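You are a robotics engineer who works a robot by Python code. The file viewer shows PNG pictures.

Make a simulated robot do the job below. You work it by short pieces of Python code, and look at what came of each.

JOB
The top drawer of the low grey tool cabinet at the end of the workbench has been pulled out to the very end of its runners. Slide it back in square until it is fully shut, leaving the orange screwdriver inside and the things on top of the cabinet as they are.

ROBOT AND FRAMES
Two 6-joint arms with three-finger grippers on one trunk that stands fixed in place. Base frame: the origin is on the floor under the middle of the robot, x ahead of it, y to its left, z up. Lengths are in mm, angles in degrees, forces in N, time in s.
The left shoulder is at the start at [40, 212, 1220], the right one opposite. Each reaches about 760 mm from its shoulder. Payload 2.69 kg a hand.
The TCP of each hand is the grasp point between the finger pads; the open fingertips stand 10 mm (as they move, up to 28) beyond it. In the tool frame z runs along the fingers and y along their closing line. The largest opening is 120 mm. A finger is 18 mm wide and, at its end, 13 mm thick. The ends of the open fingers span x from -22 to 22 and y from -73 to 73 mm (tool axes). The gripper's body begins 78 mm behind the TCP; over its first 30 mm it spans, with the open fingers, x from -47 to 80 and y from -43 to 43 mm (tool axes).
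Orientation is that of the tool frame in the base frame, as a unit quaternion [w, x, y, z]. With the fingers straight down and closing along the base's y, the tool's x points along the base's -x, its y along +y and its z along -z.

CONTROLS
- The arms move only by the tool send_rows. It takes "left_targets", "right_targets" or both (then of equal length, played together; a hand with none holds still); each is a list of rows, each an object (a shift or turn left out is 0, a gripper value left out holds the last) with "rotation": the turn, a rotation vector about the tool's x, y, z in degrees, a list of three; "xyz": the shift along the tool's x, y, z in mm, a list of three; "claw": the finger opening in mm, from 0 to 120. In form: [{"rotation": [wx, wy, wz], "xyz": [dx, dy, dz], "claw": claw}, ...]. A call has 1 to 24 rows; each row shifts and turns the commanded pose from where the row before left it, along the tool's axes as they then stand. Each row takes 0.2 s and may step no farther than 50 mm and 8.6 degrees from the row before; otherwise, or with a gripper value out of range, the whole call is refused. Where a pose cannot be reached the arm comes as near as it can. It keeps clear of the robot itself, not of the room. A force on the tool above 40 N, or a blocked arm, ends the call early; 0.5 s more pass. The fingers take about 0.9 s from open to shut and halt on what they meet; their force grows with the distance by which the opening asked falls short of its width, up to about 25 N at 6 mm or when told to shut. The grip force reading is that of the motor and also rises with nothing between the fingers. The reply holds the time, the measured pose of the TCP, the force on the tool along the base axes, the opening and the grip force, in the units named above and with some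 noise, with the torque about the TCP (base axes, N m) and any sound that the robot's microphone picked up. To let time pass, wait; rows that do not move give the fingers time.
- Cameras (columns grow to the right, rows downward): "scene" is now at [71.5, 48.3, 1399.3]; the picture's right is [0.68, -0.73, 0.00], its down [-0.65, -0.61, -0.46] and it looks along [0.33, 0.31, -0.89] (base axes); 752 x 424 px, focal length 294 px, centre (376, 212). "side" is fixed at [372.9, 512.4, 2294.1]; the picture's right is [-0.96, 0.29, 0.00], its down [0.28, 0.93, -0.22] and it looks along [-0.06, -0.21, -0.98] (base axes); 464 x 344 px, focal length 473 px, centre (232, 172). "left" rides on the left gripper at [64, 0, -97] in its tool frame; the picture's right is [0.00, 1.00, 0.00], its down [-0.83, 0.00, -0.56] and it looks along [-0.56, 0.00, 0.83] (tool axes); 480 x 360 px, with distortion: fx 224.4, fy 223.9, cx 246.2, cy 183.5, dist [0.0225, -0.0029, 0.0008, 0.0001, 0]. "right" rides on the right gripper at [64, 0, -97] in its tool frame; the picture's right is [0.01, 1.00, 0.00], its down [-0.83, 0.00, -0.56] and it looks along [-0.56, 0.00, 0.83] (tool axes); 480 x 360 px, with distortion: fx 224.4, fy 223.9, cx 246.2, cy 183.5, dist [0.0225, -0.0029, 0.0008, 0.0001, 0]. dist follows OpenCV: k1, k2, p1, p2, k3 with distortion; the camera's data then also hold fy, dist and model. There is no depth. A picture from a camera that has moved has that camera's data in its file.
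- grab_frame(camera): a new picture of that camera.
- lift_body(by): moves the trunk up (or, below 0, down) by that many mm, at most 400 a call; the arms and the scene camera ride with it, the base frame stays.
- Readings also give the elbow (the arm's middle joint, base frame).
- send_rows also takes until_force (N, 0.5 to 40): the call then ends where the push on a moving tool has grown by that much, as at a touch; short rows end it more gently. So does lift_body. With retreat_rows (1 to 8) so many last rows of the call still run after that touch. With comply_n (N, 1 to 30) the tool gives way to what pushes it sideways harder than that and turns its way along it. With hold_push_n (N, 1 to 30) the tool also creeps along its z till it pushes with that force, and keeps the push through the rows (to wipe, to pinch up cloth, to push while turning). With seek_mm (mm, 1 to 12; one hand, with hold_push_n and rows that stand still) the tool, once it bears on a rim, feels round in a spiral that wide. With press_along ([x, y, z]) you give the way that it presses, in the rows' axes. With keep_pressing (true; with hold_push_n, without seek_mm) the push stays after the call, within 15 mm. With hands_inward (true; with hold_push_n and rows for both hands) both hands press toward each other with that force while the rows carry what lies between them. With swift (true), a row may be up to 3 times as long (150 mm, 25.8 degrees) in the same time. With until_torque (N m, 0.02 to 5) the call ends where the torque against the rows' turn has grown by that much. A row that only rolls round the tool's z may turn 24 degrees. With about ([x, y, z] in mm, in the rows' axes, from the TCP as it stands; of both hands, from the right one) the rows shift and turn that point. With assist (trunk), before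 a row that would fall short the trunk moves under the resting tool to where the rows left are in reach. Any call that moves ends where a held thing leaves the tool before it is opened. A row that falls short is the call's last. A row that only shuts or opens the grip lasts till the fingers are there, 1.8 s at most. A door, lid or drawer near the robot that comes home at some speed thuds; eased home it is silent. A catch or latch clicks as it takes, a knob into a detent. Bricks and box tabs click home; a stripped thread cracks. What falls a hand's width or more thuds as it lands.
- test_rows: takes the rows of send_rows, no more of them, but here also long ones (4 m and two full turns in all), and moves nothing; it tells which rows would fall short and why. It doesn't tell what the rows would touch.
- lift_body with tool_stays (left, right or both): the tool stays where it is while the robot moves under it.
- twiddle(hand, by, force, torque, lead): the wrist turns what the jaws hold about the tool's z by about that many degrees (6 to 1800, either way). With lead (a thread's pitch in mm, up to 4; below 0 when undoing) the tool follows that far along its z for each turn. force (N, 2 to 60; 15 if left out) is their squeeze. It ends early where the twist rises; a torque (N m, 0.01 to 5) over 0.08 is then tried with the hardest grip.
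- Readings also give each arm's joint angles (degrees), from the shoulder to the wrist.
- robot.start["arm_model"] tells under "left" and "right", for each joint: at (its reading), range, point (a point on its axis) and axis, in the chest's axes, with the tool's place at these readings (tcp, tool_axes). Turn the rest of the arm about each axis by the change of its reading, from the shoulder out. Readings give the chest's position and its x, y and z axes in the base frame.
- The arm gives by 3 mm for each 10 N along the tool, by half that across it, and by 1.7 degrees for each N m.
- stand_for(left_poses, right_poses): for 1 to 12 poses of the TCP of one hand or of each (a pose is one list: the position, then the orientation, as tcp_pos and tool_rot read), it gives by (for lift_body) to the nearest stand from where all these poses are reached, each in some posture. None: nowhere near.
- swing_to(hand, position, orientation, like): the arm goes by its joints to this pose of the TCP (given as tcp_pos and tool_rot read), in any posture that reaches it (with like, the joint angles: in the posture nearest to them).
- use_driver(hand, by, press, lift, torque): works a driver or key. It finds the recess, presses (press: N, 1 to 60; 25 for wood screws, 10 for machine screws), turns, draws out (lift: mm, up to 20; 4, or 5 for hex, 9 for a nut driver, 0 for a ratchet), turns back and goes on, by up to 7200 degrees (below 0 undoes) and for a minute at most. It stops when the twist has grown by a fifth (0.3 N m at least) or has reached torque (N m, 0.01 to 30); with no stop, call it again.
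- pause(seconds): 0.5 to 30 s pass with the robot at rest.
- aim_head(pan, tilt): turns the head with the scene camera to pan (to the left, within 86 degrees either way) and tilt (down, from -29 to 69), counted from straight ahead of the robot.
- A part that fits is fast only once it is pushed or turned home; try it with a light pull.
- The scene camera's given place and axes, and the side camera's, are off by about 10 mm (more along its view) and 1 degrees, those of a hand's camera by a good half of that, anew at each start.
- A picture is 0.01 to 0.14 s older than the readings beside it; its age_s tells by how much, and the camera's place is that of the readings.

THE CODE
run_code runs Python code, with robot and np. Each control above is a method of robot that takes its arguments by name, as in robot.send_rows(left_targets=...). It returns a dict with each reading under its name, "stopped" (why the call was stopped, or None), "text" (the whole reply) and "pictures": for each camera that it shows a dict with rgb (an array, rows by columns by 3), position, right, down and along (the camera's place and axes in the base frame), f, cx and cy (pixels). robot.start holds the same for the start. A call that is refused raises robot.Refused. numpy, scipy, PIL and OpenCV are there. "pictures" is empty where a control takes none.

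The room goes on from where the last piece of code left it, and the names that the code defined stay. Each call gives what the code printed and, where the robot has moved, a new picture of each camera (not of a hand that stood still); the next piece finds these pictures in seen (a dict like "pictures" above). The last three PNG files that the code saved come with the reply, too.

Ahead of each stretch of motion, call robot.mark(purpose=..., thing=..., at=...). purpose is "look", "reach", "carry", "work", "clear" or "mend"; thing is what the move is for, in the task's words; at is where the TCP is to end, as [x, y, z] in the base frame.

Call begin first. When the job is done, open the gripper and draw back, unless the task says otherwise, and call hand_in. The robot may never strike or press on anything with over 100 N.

Request:
begin()

```text
The code runs in /workdir/runs/start0.
t: 0.0
left_tcp_pos: [308.3, 329.6, 828.7]
left_tool_rot: [0.0, -0.001, 1.0, 0.0]
left_force: [0.5, 0.4, -0.1]
left_torque: [-0.03, 0.0, 0.01]
left_opening: 120.1
left_grasp_force: 0.0
left_joint angles: [3.8, 32.0, 0.0, 113.9, 35.3, -113.9, 13.6]
left_elbow: [82.1, 367.1, 972.8]
right_tcp_pos: [251.2, -290.2, 798.3]
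right_tool_rot: [0.0, 0.0, 1.0, 0.001]
right_force: [0.2, 0.4, -0.3]
right_torque: [-0.02, 0.04, -0.02]
right_opening: 120.2
right_grasp_force: 0.1
right_joint angles: [-9.2, 25.0, 0.0, 123.9, 26.6, -111.5, 14.6]
right_elbow: [22.9, -334.3, 953.9]
trunk travel left (down, up): [-348.0, 150.0]
chest position: [-0.7, 0.3, 1219.9]
chest axes: [[1.0, 0.0, -0.0001], [0.0, 1.0, 0.0], [0.0001, 0.0, 1.0]]
head pan, tilt: [43.2, 62.7]
at 0 s; pictures: scene, right, left, side
```

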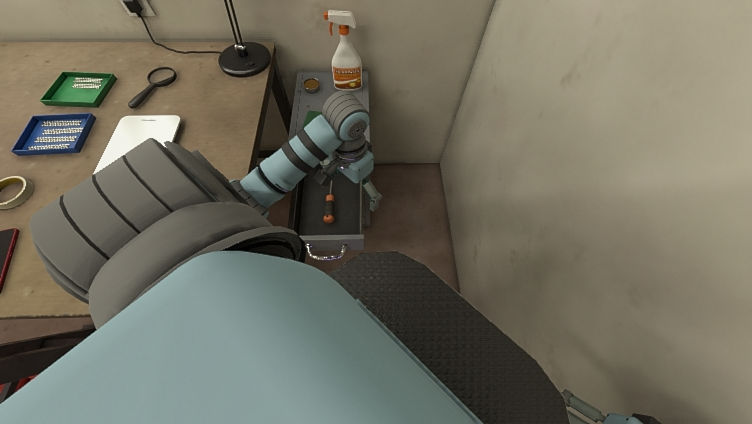

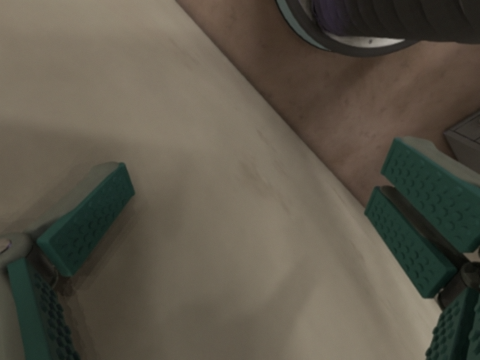

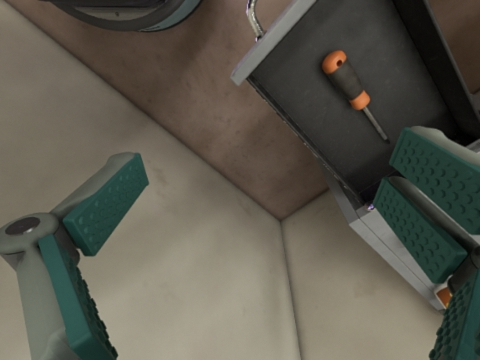

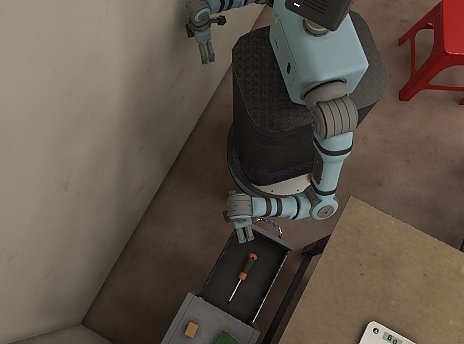

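```python
from PIL import Image
import cv2, os
S=robot.start
print(S.keys())
for k,v in S['pictures'].items():
    print(k,{a:b for a,b in v.items() if a!='rgb'})
print(S['arm_model'])
P=S['pictures']
def crop(im,box,s,name):
    I=Image.fromarray(im).crop(box); I=I.resize((I.width*s,I.height*s),Image.BICUBIC); I.save(name)
crop(P['scene']['rgb'],(260,0,420,280),5,'a.png')
crop(P['side']['rgb'],(140,170,340,344),6,'b.png')
crop(P['left']['rgb'],(200,0,480,360),4,'c.png')
```

```text
dict_keys(['stopped', 'text', 't', 'left_tcp_pos', 'left_tool_rot', 'left_force', 'left_torque', 'left_opening', 'left_grasp_force', 'left_joint angles', 'left_elbow', 'right_tcp_pos', 'right_tool_rot', 'right_force', 'right_torque', 'right_opening', 'right_grasp_force', 'right_joint angles', 'right_elbow', 'trunk travel left (down, up)', 'chest position', 'chest axes', 'head pan, tilt', 'pictures', 'arm_model'])
scene {'position': array([  71.5,   48.3, 1399.3]), 'right': array([ 0.6847, -0.7289,  0.    ]), 'down': array([-0.6476, -0.6083, -0.4589]), 'along': array([ 0.3344,  0.3142, -0.8885]), 'f': 293.7, 'cx': 376.0, 'cy': 212.0, 'age_s': 0.109}
right {'position': array([ 188.8, -288.6,  892.5]), 'right': array([-5.5e-03,  1.0e+00, -8.0e-04]), 'down': array([0.8317, 0.005 , 0.5552]), 'along': array([ 0.5552,  0.0024, -0.8317]), 'f': 224.4, 'cx': 246.2, 'cy': 183.5, 'fy': 223.9, 'dist': array([ 0.0225, -0.0029,  0.0008,  0.0001,  0.    ]), 'model': 'radial', 'age_s': 0.113}
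left {'position': array([245.5, 330.7, 926. ]), 'right': array([ 4.2e-03,  1.0e+00, -7.0e-04]), 'down': array([ 0.8303, -0.0032,  0.5573]), 'along': array([ 0.5573, -0.003 , -0.8303]), 'f': 224.4, 'cx': 246.2, 'cy': 183.5, 'fy': 223.9, 'dist': array([ 0.0225, -0.0029,  0.0008,  0.0001,  0.    ]), 'model': 'radial', 'age_s': 0.099}
side {'position': array([ 372.9,  512.4, 2294.1]), 'right': array([-0.958 ,  0.2867,  0.    ]), 'down': array([ 0.2796,  0.9344, -0.2207]), 'along': array([-0.0633, -0.2114, -0.9754]), 'f': 472.6, 'cx': 232.0, 'cy': 172.0, 'age_s': 0.096}
{'left': {'at': [3.85, 31.97, 0.0, 113.95, 35.3, -113.88, 13.6], 'range': [[-66.0, 170.0], [-23.0, 147.0], [0.0, 0.0], [2.0, 144.0], [-164.0, 164.0], [-115.0, 115.0], [-172.0, 172.0]], 'point': [[39.9, 147.3, 0.1], [39.9, 212.0, 0.1], [44.9, 258.6, -74.3], [84.2, 367.2, -246.1], [164.8, 364.2, -235.8], [309.2, 329.3, -170.1], [309.2, 329.3, -225.1]], 'axis': [[0.0, -1.0, 0.0], [0.9977, 0.0, 0.0672], [0.0, 0.0, 0.0], [0.0356, -0.8483, -0.5283], [-0.8887, 0.215, -0.405], [-0.2351, -0.972, 0.0], [-0.0001, 0.0, 1.0]], 'slides': [False, False, False, False, False, False, False], 'tcp': [309.2, 329.3, -390.5], 'tool_axes': [[-1.0, 0.0, -0.0001], [0.0, 1.0, 0.0], [0.0001, 0.0, -1.0]]}, 'right': {'at': [-9.2, 24.98, 0.0, 123.9, 26.61, -111.51, 14.62], 'range': [[-66.0, 170.0], [-23.0, 147.0], [0.0, 0.0], [2.0, 144.0], [-164.0, 164.0], [-115.0, 115.0], [-172.0, 172.0]], 'point': [[39.9, -147.4, 0.1], [39.9, -212.1, 0.1], [27.1, -249.3, -78.6], [24.8, -335.9, -266.6], [105.5, -327.6, -261.7], [251.7, -289.4, -202.1], [251.7, -289.4, -257.1]], 'axis': [[0.0, -1.0, 0.0], [-0.9872, 0.0, 0.1597], [0.0, 0.0, 0.0], [0.0675, -0.9064, 0.4169], [0.9001, 0.2355, 0.3665], [0.2531, -0.9674, 0.0002], [-0.0001, -0.0003, -1.0]], 'slides':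 [False, False, False, False, False, False, False], 'tcp': [251.7, -289.4, -422.5], 'tool_axes': [[-1.0, -0.0006, 0.0001], [-0.0006, 1.0, -0.0003], [-0.0001, -0.0003, -1.0]]}}
at 0 s; pictures: a.png, b.png, c.png
```

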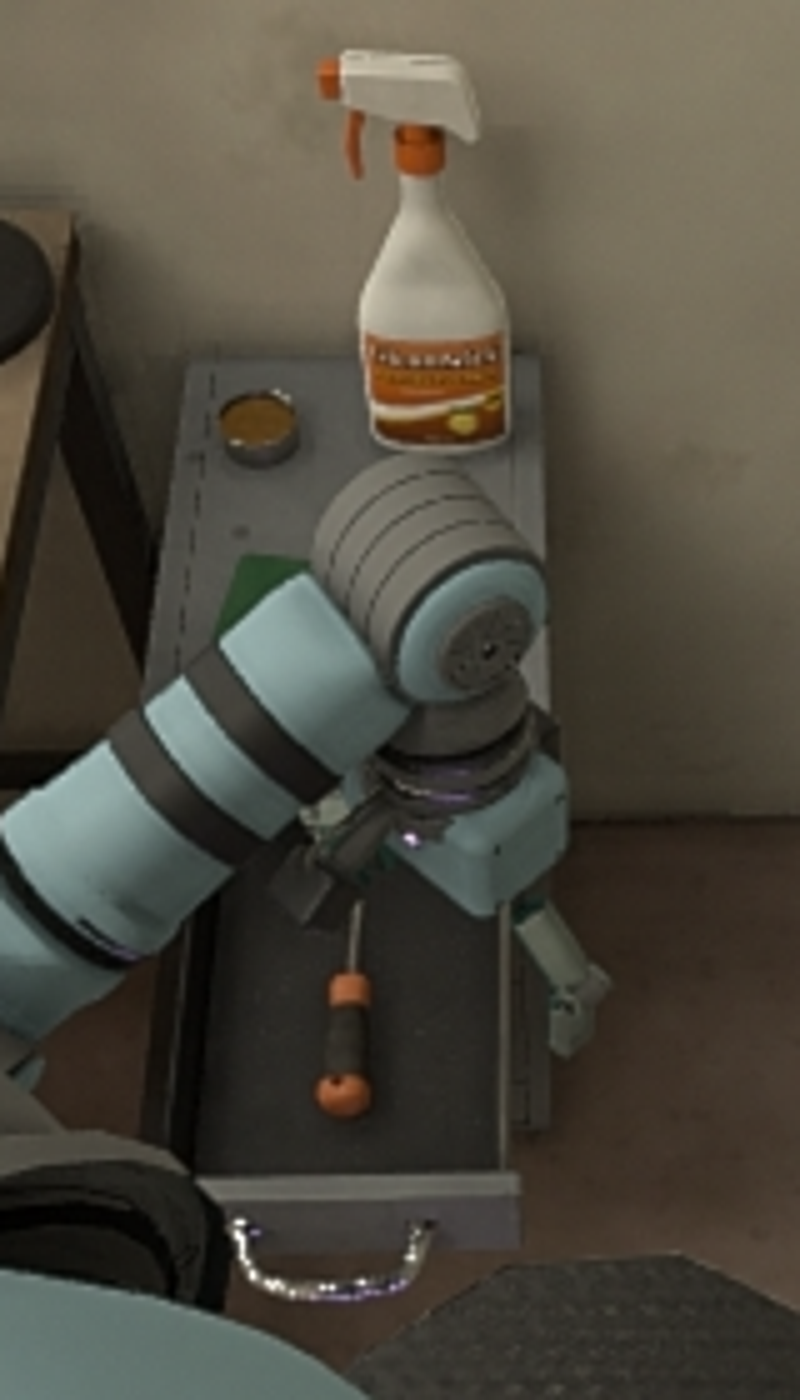

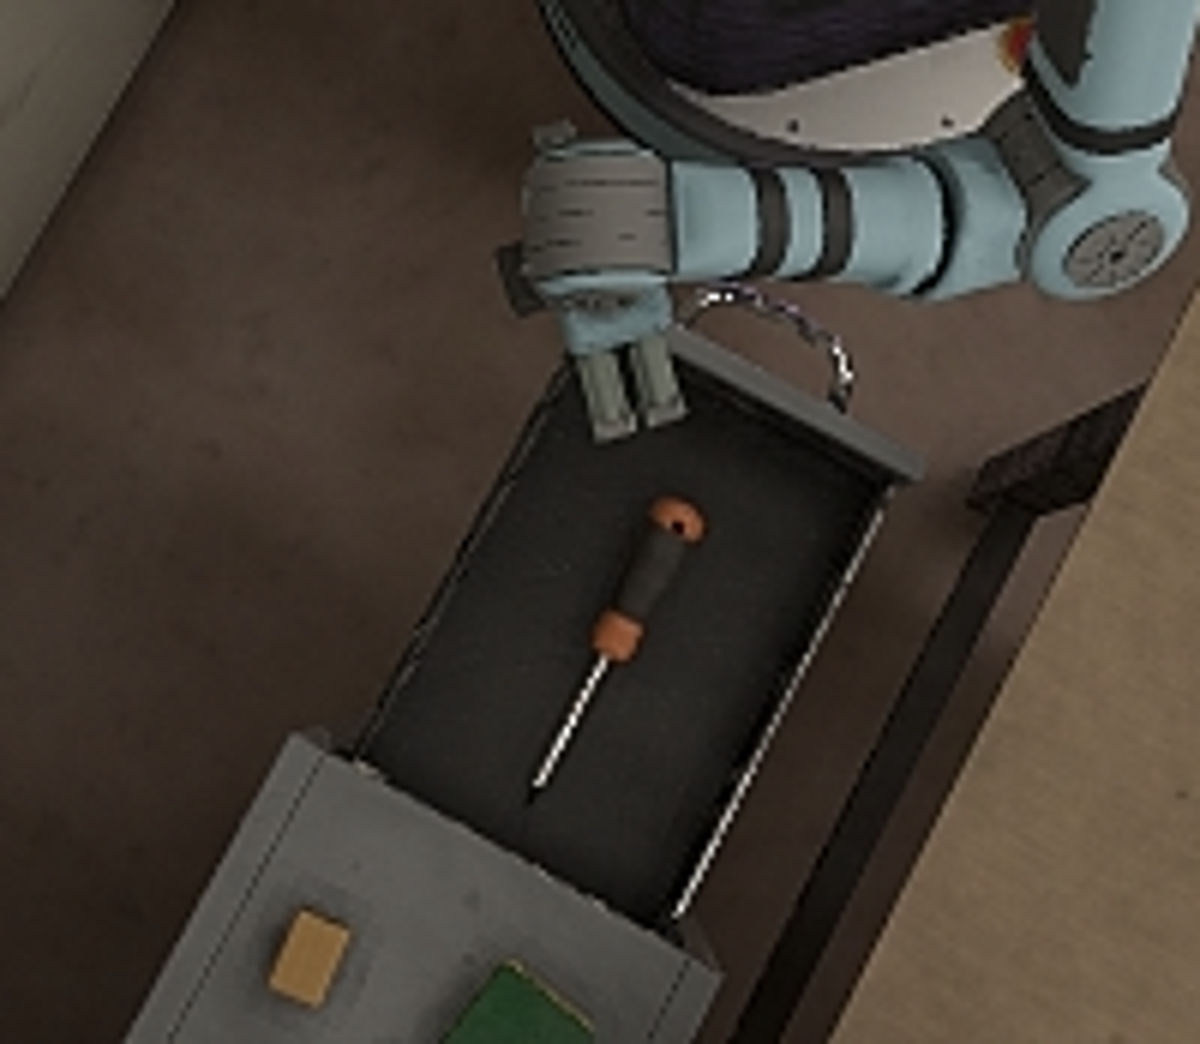

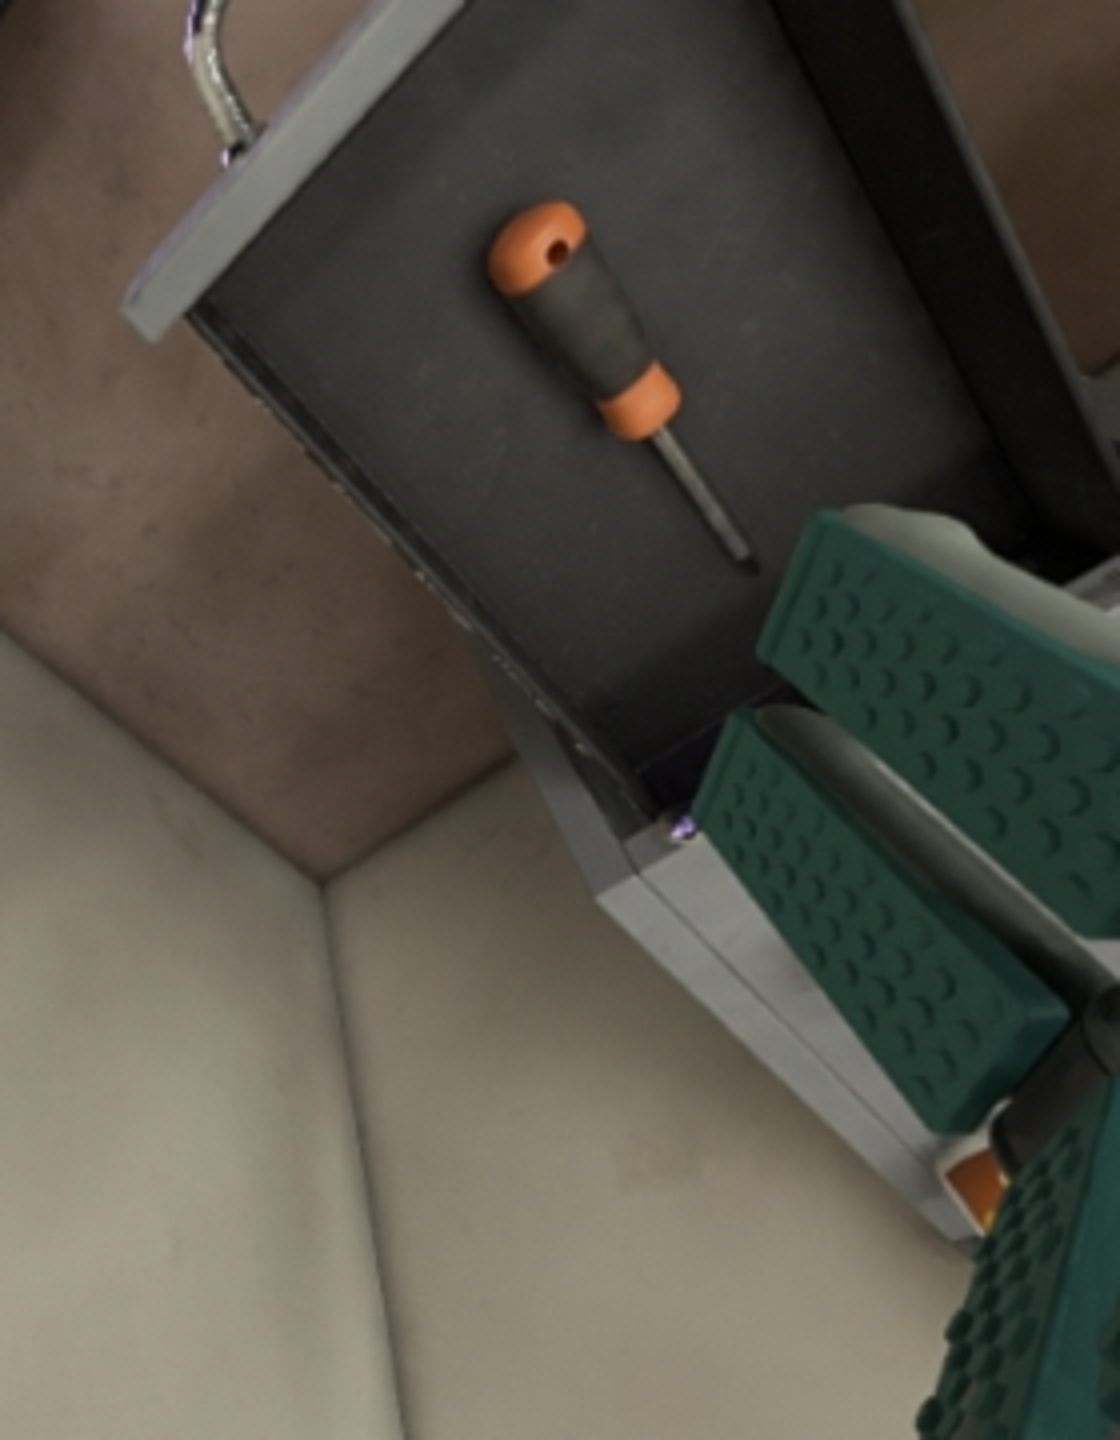

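```python
from scipy.spatial.transform import Rotation as Rot
def ray(c,uv):
    u,v=uv
    if 'dist' in c:
        K=np.array([[c['f'],0,c['cx']],[0,c['fy'],c['cy']],[0,0,1]])
        x,y=cv2.undistortPoints(np.array([[[u,v]]],float),K,np.array(c['dist']))[0,0]
    else:
        x,y=(u-c['cx'])/c['f'],(v-c['cy'])/c['f']
    d=c['right']*x+c['down']*y+c['along']; return np.array(c['position'],float),d/np.linalg.norm(d)
def tri(obs):
    A=np.zeros((3,3));b=np.zeros(3);rs=[]
    for c,uv in obs:
        o,d=ray(c,uv);M=np.eye(3)-np.outer(d,d);A+=M;b+=M@o;rs.append((o,M))
    p=np.linalg.solve(A,b);return p.round(1),[round(float(np.linalg.norm(M@(p-o))),1) for o,M in rs]
def onz(c,uv,z):
    o,d=ray(c,uv);return (o+d*(z-o[2])/d[2]).round(1)
def proj(c,p):
    q=np.array(p,float)-c['position'];x,y,z=q@c['right'],q@c['down'],q@c['along']
    if 'dist' in c:
        K=np.array([[c['f'],0,c['cx']],[0,c['fy'],c['cy']],[0,0,1]])
        return cv2.projectPoints(np.array([[x,y,z]]),np.zeros(3),np.zeros(3),K,np.array(c['dist']))[0][0,0]
    return np.array([c['cx']+c['f']*x/z,c['cy']+c['f']*y/z])
sc=lambda u,v:(P['scene'],(260+u/5-.5,v/5-.5))
sd=lambda u,v:(P['side'],(140+u/6-.5,170+v/6-.5))
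lf=lambda u,v:(P['left'],(200+u/4-.5,v/4-.5))
print('front outer R',tri([sc(520,1193),lf(122,308)]))
print('front inner R',tri([sc(518,1173),lf(155,343)]))
print('cab top R',tri([sd(297,733),lf(597,902)]))
print('tip',tri([sd(530,803),lf(755,573)]))
print('hole',tri([sd(678,526),lf(557,251),sc(336,1081)]))
print('collar',tri([sd(607,657),lf(657,433),sc(353,973)]))
print('hfoot R',tri([sc(425,1225),lf(243,152)]))
print('hfoot L',tri([sc(240,1225),sd(838,405)]))
print('hmid',tri([sc(330,1292),sd(793,312)]))
print('floor corner',tri([(P['scene'],(440,163)),lf(323,882)]), onz(P['scene'],(440,163),0), onz(*lf(323,882),0))
for z in (520,560,600):
    print(z,[onz(*sd(*p),z) for p in [(925,458),(915,482),(668,330),(297,733),(722,975),(885,505),(678,915),(570,365),(358,755)]])
```

```text
front outer R (array([295.5, 307.7, 569.4]), [2.8, 2.8])
front inner R (array([306.8, 319.3, 564.2]), [4.1, 4.1])
cab top R (array([525.7, 509.8, 638.6]), [1.4, 1.4])
tip (array([412.8, 588.8, 542.7]), [1.6, 1.6])
hole (array([278.9, 462.2, 544.3]), [2.6, 7.4, 6.0])
collar (array([344.7, 521.3, 538.1]), [1.9, 9.1, 8.1])
hfoot R (array([250.9, 352.7, 517. ]), [1.8, 1.8])
hfoot L (array([164.4, 419.4, 562. ]), [1.2, 1.2])
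hmid (array([173.4, 355.2, 545. ]), [1.0, 1.0])
floor corner (array([1107.8,  505.9,   -7.7]), [13.8, 13.8]) [1091.1  491.     0. ] [1113.1  516.    -0. ]
520 [array([118.8, 463.2, 520. ]), array([129.4, 475.4, 520. ]), array([248. , 341.8, 520. ]), array([535.7, 510.9, 520. ]), array([330.6, 718.2, 520. ]), array([151.5, 483.4, 520. ]), array([345.6, 678. , 520. ]), array([313. , 345.1, 520. ]), array([503.8, 533.9, 520. ])]
560 [array([124.6, 464.3, 560. ]), array([134.9, 476.2, 560. ]), array([250.8, 345.6, 560. ]), array([532.1, 510.9, 560. ]), array([331.5, 713.6, 560. ]), array([156.5, 484.1, 560. ]), array([346.2, 674.3, 560. ]), array([314.3, 348.9, 560. ]), array([500.9, 533.4, 560. ])]
600 [array([130.3, 465.4, 600. ]), array([140.4, 477. , 600. ]), array([253.6, 349.5, 600. ]), array([528.4, 510.9, 600. ]), array([332.5, 708.9, 600. ]), array([161.5, 484.7, 600. ]), array([346.8, 670.6, 600. ]), array([315.7, 352.6, 600. ]), array([497.9, 532.9, 600. ])]
at 0 s; pictures: none, as the robot has not moved
```

```python
def avg(cam,n=6):
    fs=[robot.grab_frame(camera=cam)['pictures'][cam] for _ in range(n)]
    c=dict(fs[-1]); c['rgb']=np.mean([f['rgb'].astype(float) for f in fs],0); return c
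def show(c,box,s,name,g=0.7,pts=None):
    im=(255*(np.asarray(c['rgb'],float)/255)**g).clip(0,255).astype(np.uint8)
    I=Image.fromarray(im).crop(box); I=I.resize((I.width*s,I.height*s),Image.BICUBIC)
    a=np.array(I)
    if pts is not None:
        for p in pts:
            u,v=proj(c,p); cv2.circle(a,(int((u+.5-box[0])*s),int((v+.5-box[1])*s)),3,(255,0,0),-1)
    Image.fromarray(a).save(name)
A0={k:avg(k) for k in ('scene','side','left')}
show(A0['scene'],(280,170,390,275),10,'a.png')
show(A0['side'],(130,0,464,344),4,'b.png')
show(A0['left'],(210,0,350,120),9,'c.png')
```

```text
at 0 s; pictures: a.png, b.png, c.png
```

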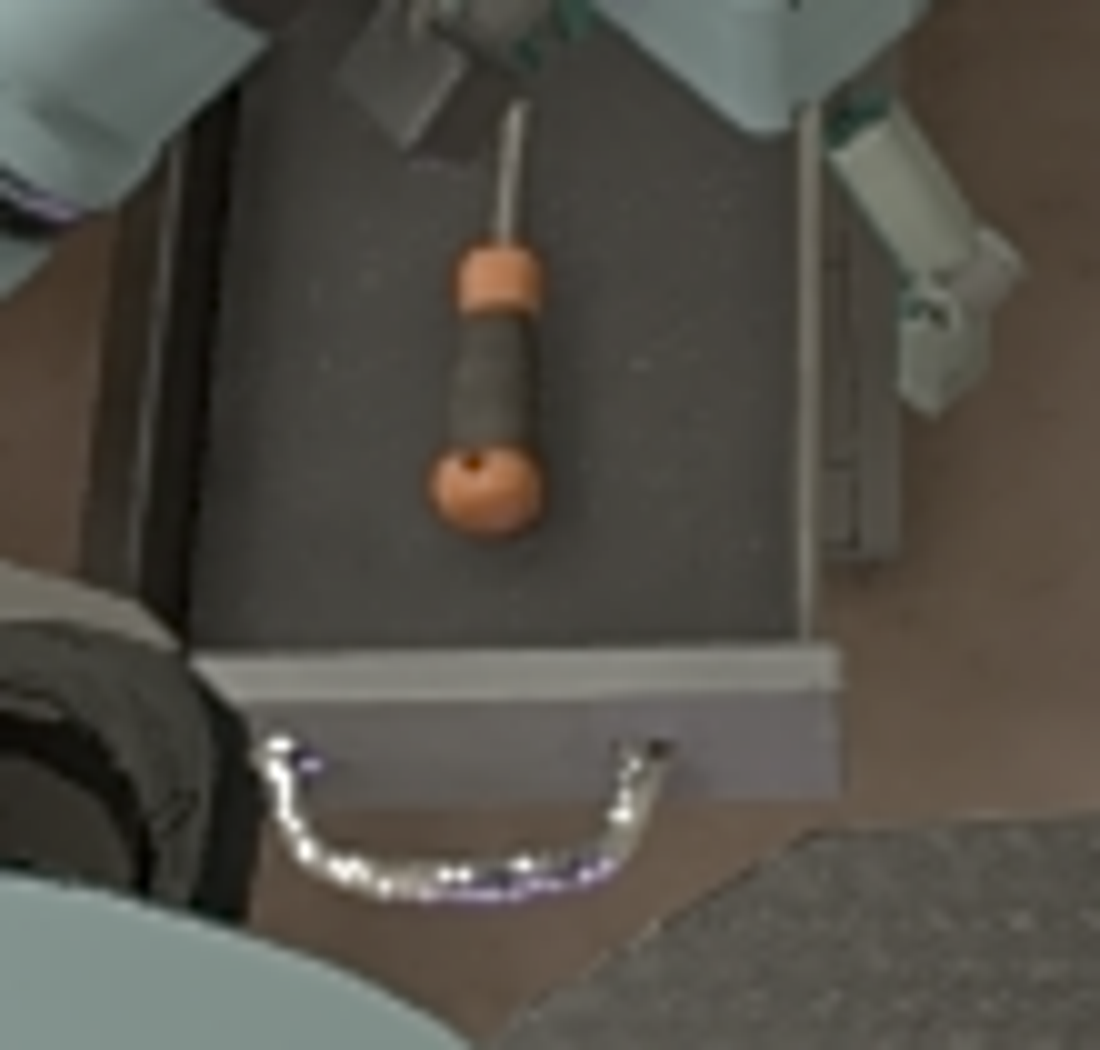

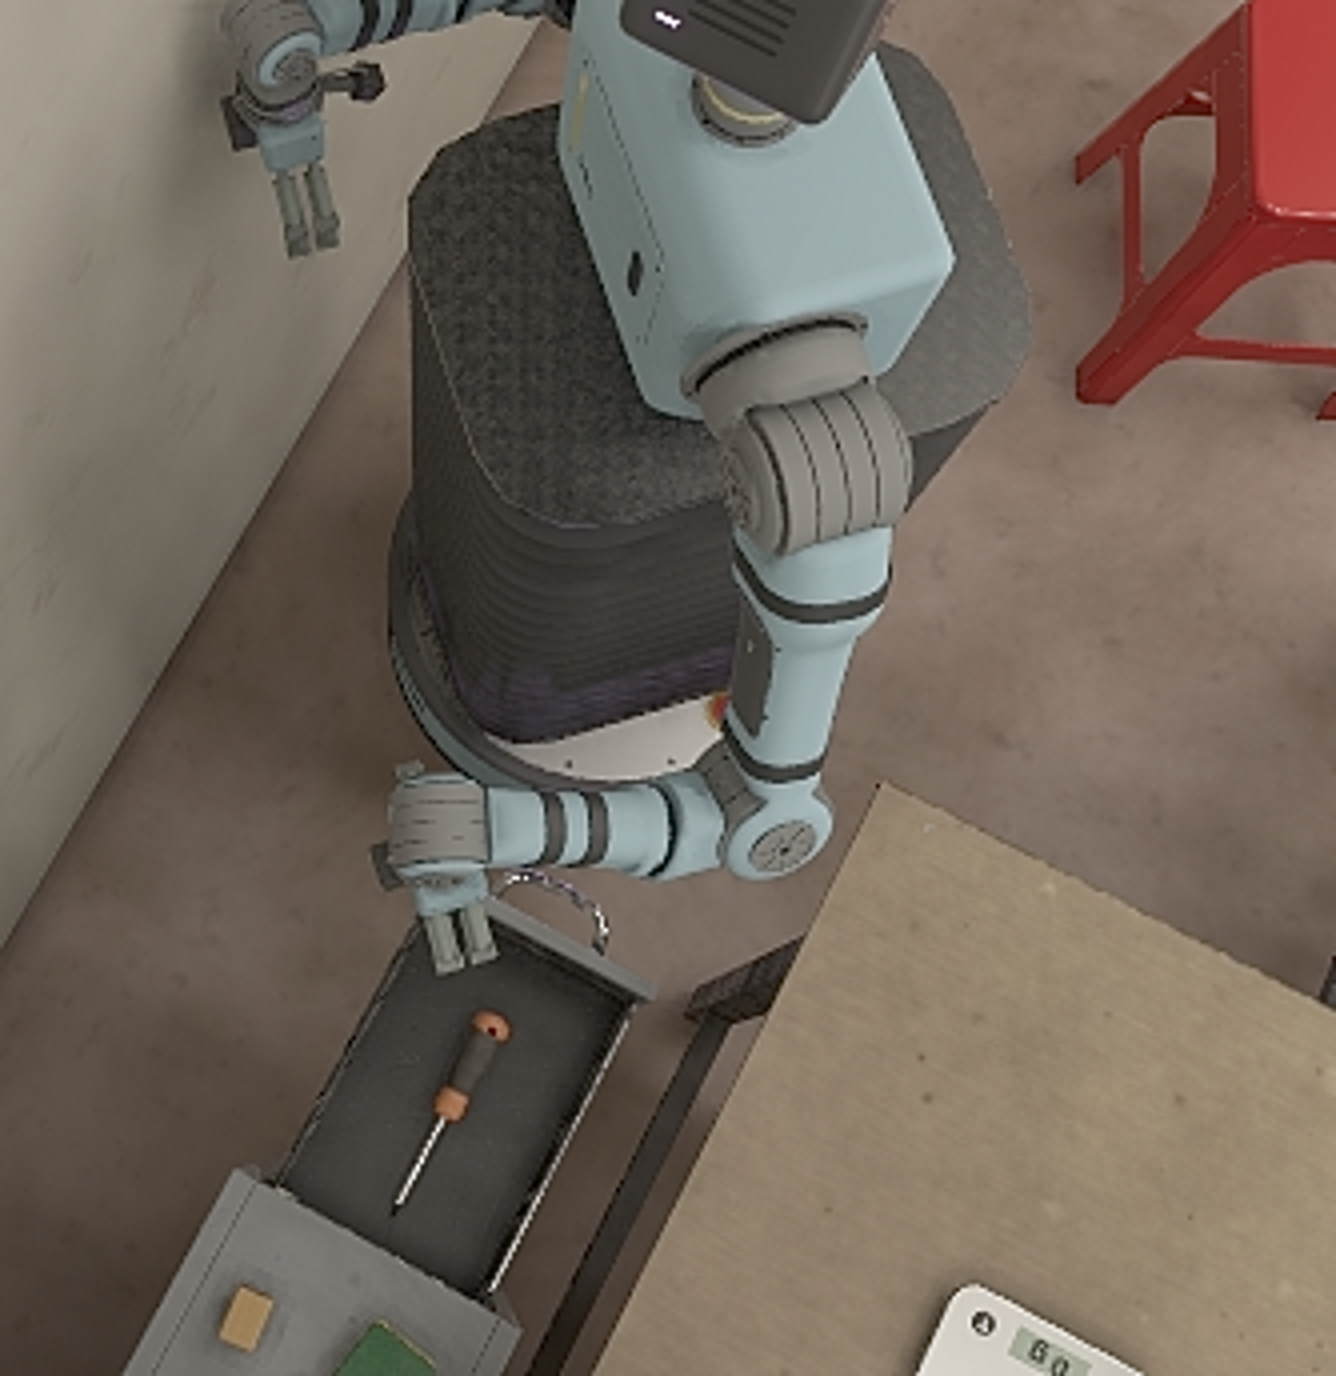

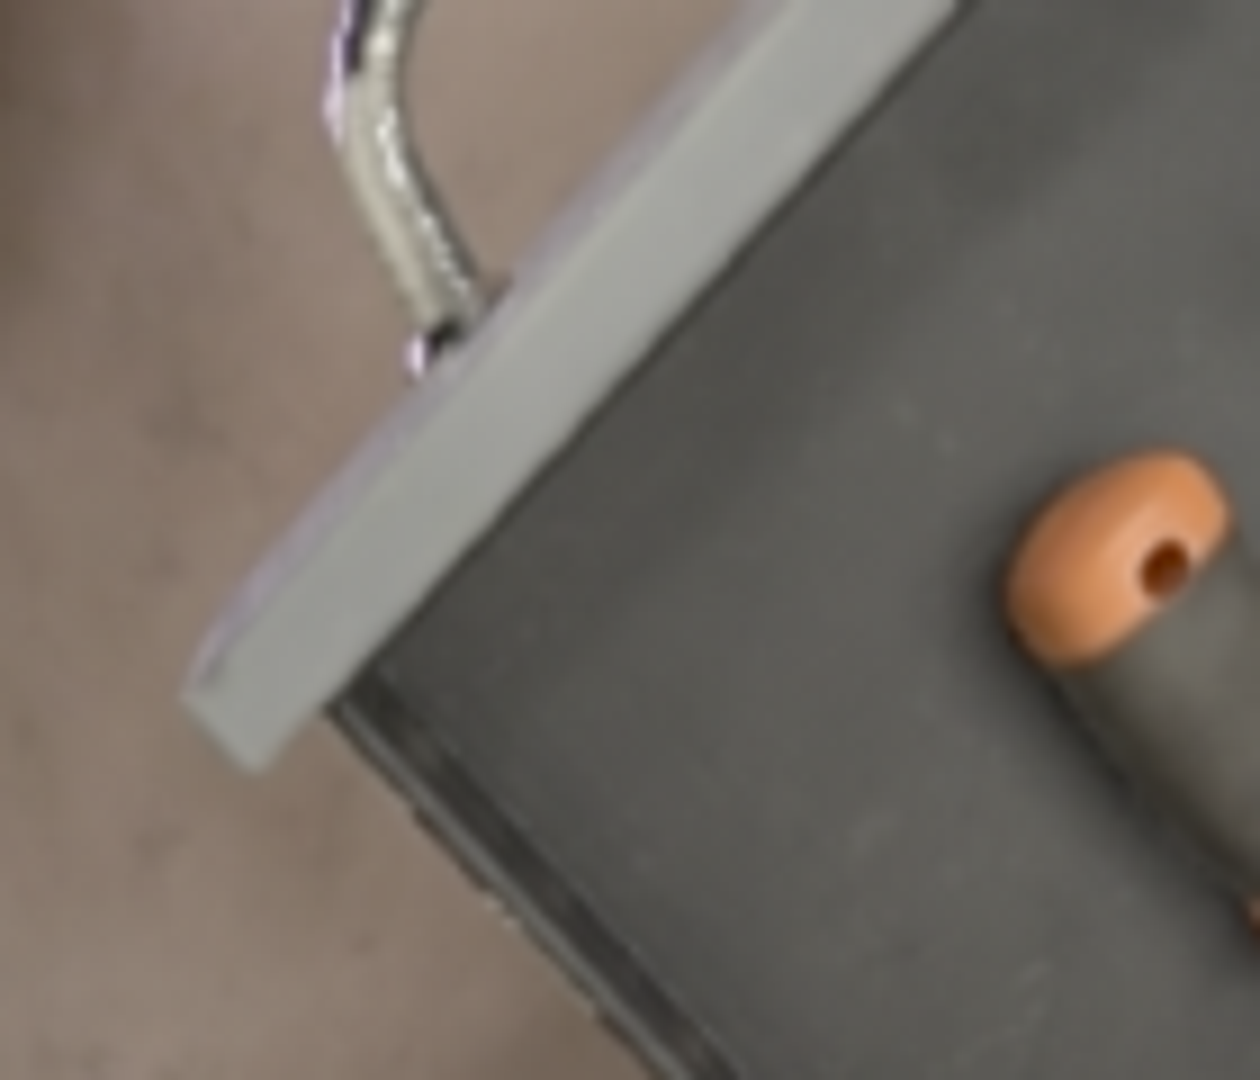

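```python
from scipy.optimize import least_squares
sc10=lambda u,v:('scene',(280+u/10,170+v/10))
sc5=lambda u,v:('scene',(260+u/5,v/5))
sd6=lambda u,v:('side',(140+u/6,170+v/6))
sd4=lambda u,v:('side',(130+u/4,v/4))
lf9=lambda u,v:('left',(210+u/9-.5,v/9-.5))
lf4=lambda u,v:('left',(200+u/4-.5,v/4-.5))
names=['thc','cx','cy','W','H','D','thd','dx','dy','w','t','zt','zb','zh','hs','ho']
x0=[46,430,610,280,630,380,46,212,386,230,16,580,510,545,60,45]
free={'hole':[279,462,544],'collar':[345,521,538],'tip':[413,589,542],'wallc':[1100,505,0]}
def pts(m):
    a=np.radians(m['thc']);uc=np.array([np.cos(a),np.sin(a),0]);lc=np.array([-np.sin(a),np.cos(a),0]);Z=np.array([0,0,1.])
    a=np.radians(m['thd']);ud=np.array([np.cos(a),np.sin(a),0]);ld=np.array([-np.sin(a),np.cos(a),0])
    C=np.array([m['cx'],m['cy'],0]);Dd=np.array([m['dx'],m['dy'],0])
    o={}
    for s,n in((1,'L'),(-1,'R')):
        o['ctf'+n]=C+s*lc*m['W']/2+Z*m['H'];o['ctb'+n]=o['ctf'+n]+uc*m['D'];o['cbf'+n]=C+s*lc*m['W']/2
        o['fo'+n]=Dd+s*ld*m['w']/2+Z*m['zt'];o['fi'+n]=o['fo'+n]+ud*m['t'];o['fb'+n]=Dd+s*ld*m['w']/2+Z*m['zb']
        o['hf'+n]=Dd+s*ld*m['hs']+Z*m['zh']
    o['hm']=Dd-ud*m['ho']+Z*m['zh']
    return o
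OBS=[('foR',sc10(842,688),.5),('fiR',sc10(838,645),.5),('fbR',sc10(835,797),.7),('hfR',sc10(645,748),1),('hfL',sc10(280,755),1),('hm',sc10(455,885),1),
('cbfR',sc10(897,560),1.5),('hole',sc10(473,462),.5),('collar',sc10(503,243),1),('ctbL',sc5(188,358),.7),('ctbR',sc5(541,355),.7),
('foL',sd6(925,458),1),('fiL',sd6(915,482),.7),('ctfR',sd6(297,733),.5),('ctfL',sd6(722,975),.5),('hfL',sd6(838,412),1.5),('hole',sd6(678,526),.5),('collar',sd6(607,657),.7),('tip',sd6(530,803),1),('hm',sd6(793,312),2),
('foR',lf9(181,697),.7),('fiR',lf9(255,775),.7),('hfR',lf9(465,330),1.5),('hole',lf9(1166,568),.5),('ctfR',lf4(597,902),.7),('tip',lf4(755,573),1),('collar',lf4(657,433),1.2),('wallc',lf4(323,882),1),('wallc',('scene',(440.5,163.5)),1)]
LINES=[('foR','foL',lf9(790,0),.7),('fiR','fiL',lf9(960,0),.7),('fbR','fbL',lf9(742,0),1),('fiR','fiL',sc10(195,653),.4),('foR','foL',sc10(240,702),.4),('foR','foL',sd6(680,328),.7),('ctfR','ctbR',sd6(128,1044),.5),('ctfR','ctbR',lf4(930,1215),.7),('ctfL','ctbL',sc5(146,670),.7),('ctfR','ctbR',sc5(551,680),.7),('ctfR','cbfR',lf4(480,660),1.5)]
CAM={k:A0[k] for k in('scene','side','left')}
def adj(c,d):
    c=dict(c);R=Rot.from_rotvec(np.radians(d[3:])).as_matrix()
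    c['position']=c['position']+d[:3]
    for k in('right','down','along'):c[k]=R@c[k]
    return c
def unpack(x):
    m=dict(zip(names,x));i=len(names);o=pts(m)
    for k in free:o[k]=x[i:i+3];i+=3
    cs={};ds={}
    for k in('scene','side','left'):ds[k]=x[i:i+6];cs[k]=adj(CAM[k],ds[k]);i+=6
    return m,o,cs,ds
def res(x):
    m,o,cs,ds=unpack(x);r=[]
    for n,(c,uv),s in OBS:r+=list((proj(cs[c],o[n])-uv)/s)
    for a,b,(c,uv),s in LINES:
        O,d=ray(cs[c],uv);n=np.cross(o[a]-O,o[b]-O);r.append(d@n/np.linalg.norm(n)*cs[c]['f']/s)
    for k,d in ds.items():
        f=.55 if k=='left' else 1
        r+=list(d[:3]/(7*f))+list(d[3:]/(.6*f))
    r.append(o['wallc'][2]/1)
    return np.array(r)
X=np.r_[x0,np.concatenate(list(free.values())),np.zeros(18)]
sol=least_squares(res,X);m,o,cs,ds=unpack(sol.x)
sdv=np.sqrt(np.diag(np.linalg.inv(sol.jac.T@sol.jac)))
for n,v,s in zip(names,sol.x,sdv):print(n,round(v,1),'+-',round(s,1))
print({k:v.round(1) for k,v in ds.items()},sol.cost);print(sol.fun.round(1))
print({k:np.round(v) for k,v in o.items()})
print('bench',[ (z,onz(cs['side'],sd4(882,783)[1],z),onz(cs['side'],sd4(595,1376)[1],z),onz(cs['scene'],(274,42),z),onz(cs['scene'],(241,185),z)) for z in(750,800,850,900)])
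print('pedestal',[(z,onz(cs['side'],sd4(520,515)[1],z),onz(cs['side'],sd4(410,240)[1],z),onz(cs['side'],sd4(1000,398)[1],z),onz(cs['scene'],(386,251),z)) for z in(900,950,1000,1050)])
```

```text
thc 45.1 +- 0.4
cx 434.0 +- 4.5
cy 606.7 +- 4.6
W 275.6 +- 2.3
H 630.0 +- 5.0
D 390.5 +- 6.7
thd 44.7 +- 0.4
dx 212.7 +- 3.9
dy 385.2 +- 4.1
w 227.3 +- 3.1
t 15.0 +- 0.8
zt 603.7 +- 7.1
zb 516.5 +- 9.8
zh 563.0 +- 8.7
hs 54.2 +- 1.5
ho 43.4 +- 3.2
{'scene': array([ 3.4,  8.6, -1.7, -0. , -0.6,  0.2]), 'side': array([ 0.5, -0.5,  4.1, -0.1, -0.2, -0.1]), 'left': array([-1.2, -2.4, -1.3, -0.3, -0.1, -0. ])} 10.43785531507668
[-1.1  0.6 -0.3 -0.3  1.4 -0.1 -0.  -0.2  0.5 -0.3  0.2  0.1  1.   1.1
  0.2 -0.3  0.2 -0.2  0.6  0.2 -0.1 -0.1  0.5  0.3  0.4  0.  -0.9  0.4
  0.5 -0.4 -0.6  0.6  0.7  0.2 -0.6 -0.1 -0.2 -0.1 -0.6 -0.  -0.1 -0.1
  0.   0.1  0.3  0.8 -0.2  0.1  0.7 -0.4  0.1 -0.1  0.2 -0.5 -0.5  0.1
 -0.5 -0.3  0.3  0.1 -0.   0.3 -0.3  0.5 -0.2 -0.4  0.2  0.7  1.2  0.5
  1.2 -0.2 -0.  -1.   0.4  0.1 -0.1  0.6 -0.2 -0.3 -0.2 -0.3 -0.6 -0.3
 -1.  -0.2 -0.  -0. ]
{'ctfL': array([337., 704., 630.]), 'ctbL': array([612., 980., 630.]), 'cbfL': array([337., 704.,   0.]), 'foL': array([133., 466., 604.]), 'fiL': array([143., 477., 604.]), 'fbL': array([133., 466., 516.]), 'hfL': array([175., 424., 563.]), 'ctfR': array([532., 509., 630.]), 'ctbR': array([807., 786., 630.]), 'cbfR': array([532., 509.,   0.]), 'foR': array([293., 304., 604.]), 'fiR': array([303., 315., 604.]), 'fbR': array([293., 304., 516.]), 'hfR': array([251., 347., 563.]), 'hm': array([182., 355., 563.]), 'hole': array([282., 459., 556.]), 'collar': array([348., 520., 544.]), 'tip': array([417., 588., 533.]), 'wallc': array([1113.,  505.,   -0.])}
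bench [(750, array([-76.7, 365.1, 750. ]), array([295.6, 739.6, 750. ]), array([ 571.5, 1021.7,  750. ]), array([140.1, 596.9, 750. ])), (800, array([-62.2, 369.8, 800. ]), array([298.1, 732.2, 800. ]), array([533.2, 947.2, 800. ]), array([135.1, 555.2, 800. ])), (850, array([-47.7, 374.6, 850. ]), array([300.6, 724.8, 850. ]), array([494.8, 872.7, 850. ]), array([130. , 513.5, 850. ])), (900, array([-33.1, 379.3, 900. ]), array([303.1, 717.5, 900. ]), array([456.5, 798.3, 900. ]), array([125. , 471.8, 900. ]))]
pedestal [(900, array([163. , 100.2, 900. ]), array([ 177.8, -145.5,  900. ]), array([-226.6,  117.7,  900. ]), array([222.5, 166.9, 900. ])), (950, array([170.5, 114.9, 950. ]), array([ 184.8, -122. ,  950. ]), array([-205.1,  131.8,  950. ]), array([207.7, 155.9, 950. ])), (1000, array([ 178. ,  129.6, 1000. ]), array([ 191.8,  -98.5, 1000. ]), array([-183.6,  145.9, 1000. ]), array([ 192.8,  144.8, 1000. ])), (1050, array([ 185.6,  144.3, 1050. ]), array([ 198.8,  -75. , 1050. ]), array([-162.2,  160. , 1050. ]), array([ 178. ,  133.8, 1050. ]))]
at 0 s; pictures: none, as the robot has not moved
```

```python
AM=S['arm_model']['left']
U=np.array([1,1,0])/2**.5;L=np.array([-1,1,0])/2**.5;Z=np.array([0,0,1.])
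def room(p):p=np.array(p);return np.array([p@U,p@L,p[2]]).round(1)
def base(u,l,z):return u*U+l*L+z*Z
def fk(q,zs):
    R=np.eye(3);t=np.zeros(3);js=[]
    for i in range(7):
        p=np.array(AM['point'][i]);a=np.array(AM['axis'][i]);js.append(R@p+t)
        if np.linalg.norm(a)<.1:continue
        Ri=Rot.from_rotvec(a/np.linalg.norm(a)*np.radians(q[i]-AM['at'][i])).as_matrix()
        t=t+R@(p-Ri@p);R=R@Ri
    off=np.array([-.7,.3,zs])
    return R@np.array(AM['tcp'])+t+off,R@np.array(AM['tool_axes']).T,np.array(js)+off
idx=[0,1,3,4,5,6];rng=np.array(AM['range'])[idx]
def ik(p,R,zs,q0):
    def f(x):
        q=np.zeros(7);q[idx]=x;pp,RR,_=fk(q,zs)
        return np.r_[pp-p,200*Rot.from_matrix(RR@R.T).as_rotvec()]
    s=least_squares(f,np.clip(np.array(q0)[idx],rng[:,0]+.01,rng[:,1]-.01),bounds=(rng[:,0],rng[:,1]))
    q=np.zeros(7);q[idx]=s.x;return q,np.linalg.norm(s.fun)
def toolR(tilt,roll):
    z=U*np.sin(np.radians(tilt))-Z*np.cos(np.radians(tilt));y=L;x=np.cross(y,z)
    return np.c_[x,y,z]@Rot.from_euler('z',roll,degrees=True).as_matrix()
q0=S['left_joint angles']
for zs in(1070,1020):
  for tilt in(25,40):
    for roll in(0,90,-90):
        R=toolR(tilt,roll);print('zs',zs,'tilt',tilt,'roll',roll,'x',room(R[:,0]),'y',room(R[:,1]))
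        q=q0
        for u in(370,480,590,700):
            q,e=ik(base(u,122,563),R,zs,q);_,_,js=fk(q,zs)
            print('   ',u,q.round(),round(e,1),'elbow',room(js[3]),js[3].round(),'wrist',js[5].round())
```

```text
zs 1070 tilt 25 roll 0 x [-0.9  0.  -0.4] y [0. 1. 0.]
    370 [-40.  20.   0. 119.  -7. -64.  62.] 0.0 elbow [139.2 303.  840.9] [-116.  313.  841.] wrist [110. 282. 763.]
    480 [-25.  35.   0. 105.   9. -63.  61.] 0.0 elbow [239.8 295.7 840.4] [-40. 379. 840.] wrist [187. 360. 763.]
    590 [ -6.  39.   0.  81.  22. -58.  46.] 0.0 elbow [309.1 250.9 840. ] [ 41. 396. 840.] wrist [265. 438. 763.]
    700 [ 28.  36.   0.  31.  27. -44.  16.] 0.0 elbow [395.3 150.1 873.6] [173. 386. 874.] wrist [343. 515. 763.]
zs 1070 tilt 25 roll 90 x [-0.  1. -0.] y [0.9 0.  0.4]
    370 [-40.  20.   0. 119.  -7. -64. -28.] 0.0 elbow [139.2 303.  840.9] [-116.  313.  841.] wrist [110. 282. 763.]
    480 [-25.  35.   0. 105.   9. -63. -29.] 0.0 elbow [239.8 295.7 840.4] [-40. 379. 840.] wrist [187. 360. 763.]
    590 [ -6.  39.   0.  81.  22. -58. -44.] 0.0 elbow [309.1 250.9 840. ] [ 41. 396. 840.] wrist [265. 438. 763.]
    700 [ 28.  36.   0.  31.  27. -44. -74.] 0.0 elbow [395.3 150.1 873.6] [173. 386. 874.] wrist [343. 515. 763.]
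zs 1070 tilt 25 roll -90 x [-0. -1. -0.] y [-0.9  0.  -0.4]
    370 [-40.  20.   0. 119.  -7. -64. 152.] 0.0 elbow [139.2 303.1 840.9] [-116.  313.  841.] wrist [109. 282. 763.]
    480 [-25.  35.   0. 105.   9. -63. 151.] 0.0 elbow [239.8 295.8 840.4] [-40. 379. 840.] wrist [187. 360. 763.]
    590 [ -6.  39.   0.  81.  22. -58. 136.] 0.0 elbow [309.1 250.9 840. ] [ 41. 396. 840.] wrist [265. 438. 763.]
    700 [ 28.  36.   0.  31.  27. -44. 106.] 0.0 elbow [395.3 150.1 873.6] [173. 386. 874.] wrist [343. 515. 763.]
zs 1070 tilt 40 roll 0 x [-0.8  0.  -0.6] y [0. 1. 0.]
    370 [-43.   9.   0. 113. -33. -48.  70.] 0.0 elbow [ 84.4 281.1 840.4] [-139.  258.  840.] wrist [ 75. 248. 732.]
    480 [-30.  25.   0. 104. -16. -52.  70.] 0.0 elbow [191.3 287.1 826.5] [-68. 338. 826.] wrist [153. 326. 732.]
    590 [-13.  34.   0.  84.  -2. -46.  61.] 0.0 elbow [273.1 257.  826.2] [ 11. 375. 826.] wrist [231. 403. 732.]
    700 [ 13.  35.   0.  48.  11. -33.  38.] 0.0 elbow [352.8 182.5 841.1] [120. 379. 841.] wrist [309. 481. 732.]
zs 1070 tilt 40 roll 90 x [-0.  1. -0.] y [0.8 0.  0.6]
    370 [-43.   9.   0. 113. -33. -48. -20.] 0.0 elbow [ 84.4 281.1 840.4] [-139.  258.  840.] wrist [ 75. 248. 732.]
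    480 [-30.  25.   0. 104. -16. -52. -20.] 0.0 elbow [191.3 287.1 826.5] [-68. 338. 826.] wrist [153. 325. 732.]
    590 [-13.  34.   0.  84.  -2. -46. -29.] 0.0 elbow [273.1 256.9 826.2] [ 11. 375. 826.] wrist [231. 403. 732.]
    700 [ 13.  35.   0.  48.  11. -33. -52.] 0.0 elbow [352.8 182.5 841.1] [120. 379. 841.] wrist [309. 481. 732.]
zs 1070 tilt 40 roll -90 x [-0. -1. -0.] y [-0.8  0.  -0.6]
    370 [-43.   9.   0. 113. -33. -48. 160.] 0.0 elbow [ 84.4 281.1 840.5] [-139.  258.  840.] wrist [ 75. 248. 732.]
    480 [-30.  25.   0. 104. -16. -52. 160.] 0.0 elbow [191.3 287.1 826.5] [-68. 338. 826.] wrist [153. 326. 732.]
    590 [-13.  34.   0.  84.  -2. -46. 151.] 0.0 elbow [273.1 257.  826.2] [ 11. 375. 826.] wrist [231. 403. 732.]
    700 [ 13.  35.   0.  48.  11. -33. 128.] 0.0 elbow [352.8 182.5 841.1] [120. 379. 841.] wrist [309. 481. 732.]
zs 1020 tilt 25 roll 0 x [-0.9  0.  -0.4] y [0. 1. 0.]
    370 [-43.  26.   0. 131.  -4. -74.  66.] 0.0 elbow [157.7 325.9 808.3] [-119.  342.  808.] wrist [110. 282. 763.]
    480 [-29.  44.   0. 116.  14. -71.  69.] 0.0 elbow [266.2 321.4 822. ] [-39. 416. 822.] wrist [187. 360. 763.]
    590 [-10.  47.   0.  92.  26. -65.  53.] 0.0 elbow [322.4 278.5 816.7] [ 31. 425. 817.] wrist [265. 438. 763.]
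    700 [ 19.  42.   0.  54.  29. -58.  25.] 0.0 elbow [384.1 191.  821.6] [137. 407. 822.] wrist [343. 515. 763.]
zs 1020 tilt 25 roll 90 x [-0.  1. -0.] y [0.9 0.  0.4]
    370 [-43.  26.   0. 131.  -4. -74. -24.] 0.0 elbow [157.7 325.8 808.3] [-119.  342.  808.] wrist [110. 282. 763.]
    480 [-29.  44.   0. 116.  14. -71. -21.] 0.0 elbow [266.2 321.4 822. ] [-39. 416. 822.] wrist [187. 360. 763.]
    590 [-10.  47.   0.  92.  26. -65. -37.] 0.0 elbow [322.4 278.5 816.6] [ 31. 425. 817.] wrist [265. 438. 763.]
    700 [ 19.  42.   0.  54.  29. -58. -65.] 0.0 elbow [384.1 191.  821.6] [137. 407. 822.] wrist [343. 515. 763.]
zs 1020 tilt 25 roll -90 x [-0. -1. -0.] y [-0.9  0.  -0.4]
    370 [-43.  26.   0. 131.  -4. -74. 156.] 0.0 elbow [157.7 325.9 808.3] [-119.  342.  808.] wrist [109. 282. 763.]
    480 [-29.  44.   0. 116.  14. -71. 159.] 0.0 elbow [266.2 321.4 822. ] [-39. 416. 822.] wrist [187. 360. 763.]
    590 [-10.  47.   0.  92.  26. -65. 143.] 0.0 elbow [322.4 278.5 816.7] [ 31. 425. 817.] wrist [265. 438. 763.]
    700 [ 19.  42.   0.  54.  29. -58. 115.] 0.0 elbow [384.1 191.  821.6] [137. 407. 822.] wrist [343. 515. 763.]
zs 1020 tilt 40 roll 0 x [-0.8  0.  -0.6] y [0. 1. 0.]
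    370 [-47.  12.   0. 127. -29. -58.  66.] 0.0 elbow [ 84.5 300.3 804.9] [-153.  272.  805.] wrist [ 75. 248. 732.]
    480 [-33.  32.   0. 117. -11. -63.  72.] 0.0 elbow [209.  313.5 798.4] [-74. 370. 798.] wrist [153. 326. 732.]
    590 [-17.  41.   0.  97.   3. -56.  65.] 0.0 elbow [286.7 286.1 800.9] [  0. 405. 801.] wrist [231. 403. 732.]
    700 [  7.  40.   0.  66.  15. -45.  43.] 0.0 elbow [349.4 218.8 801.1] [ 92. 402. 801.] wrist [309. 481. 732.]
zs 1020 tilt 40 roll 90 x [-0.  1. -0.] y [0.8 0.  0.6]
    370 [-47.  12.   0. 127. -29. -58. -24.] 0.0 elbow [ 84.5 300.3 804.9] [-153.  272.  805.] wrist [ 75. 248. 732.]
    480 [-33.  32.   0. 117. -11. -63. -18.] 0.0 elbow [209.  313.5 798.4] [-74. 369. 798.] wrist [153. 325. 732.]
    590 [-17.  41.   0.  97.   3. -56. -25.] 0.0 elbow [286.6 286.1 800.9] [  0. 405. 801.] wrist [231. 403. 732.]
    700 [  7.  40.   0.  66.  15. -45. -47.] 0.0 elbow [349.4 218.8 801.1] [ 92. 402. 801.] wrist [309. 481. 732.]
zs 1020 tilt 40 roll -90 x [-0. -1. -0.] y [-0.8  0.  -0.6]
    370 [-47.  12.   0. 127. -29. -58. 156.] 0.0 elbow [ 84.5 300.4 805. ] [-153.  272.  805.] wrist [ 75. 248. 732.]
    480 [-33.  32.   0. 117. -11. -63. 162.] 0.0 elbow [209.  313.5 798.4] [-74. 370. 798.] wrist [153. 326. 732.]
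    590 [-17.  41.   0.  97.   3. -56. 155.] 0.0 elbow [286.6 286.1 800.9] [  0. 405. 801.] wrist [231. 403. 732.]
    700 [  7.  40.   0.  66.  15. -45. 133.] 0.0 elbow [349.4 218.8 801.1] [ 92. 402. 801.] wrist [309. 481. 732.]
at 0 s; pictures: none, as the robot has not moved
```

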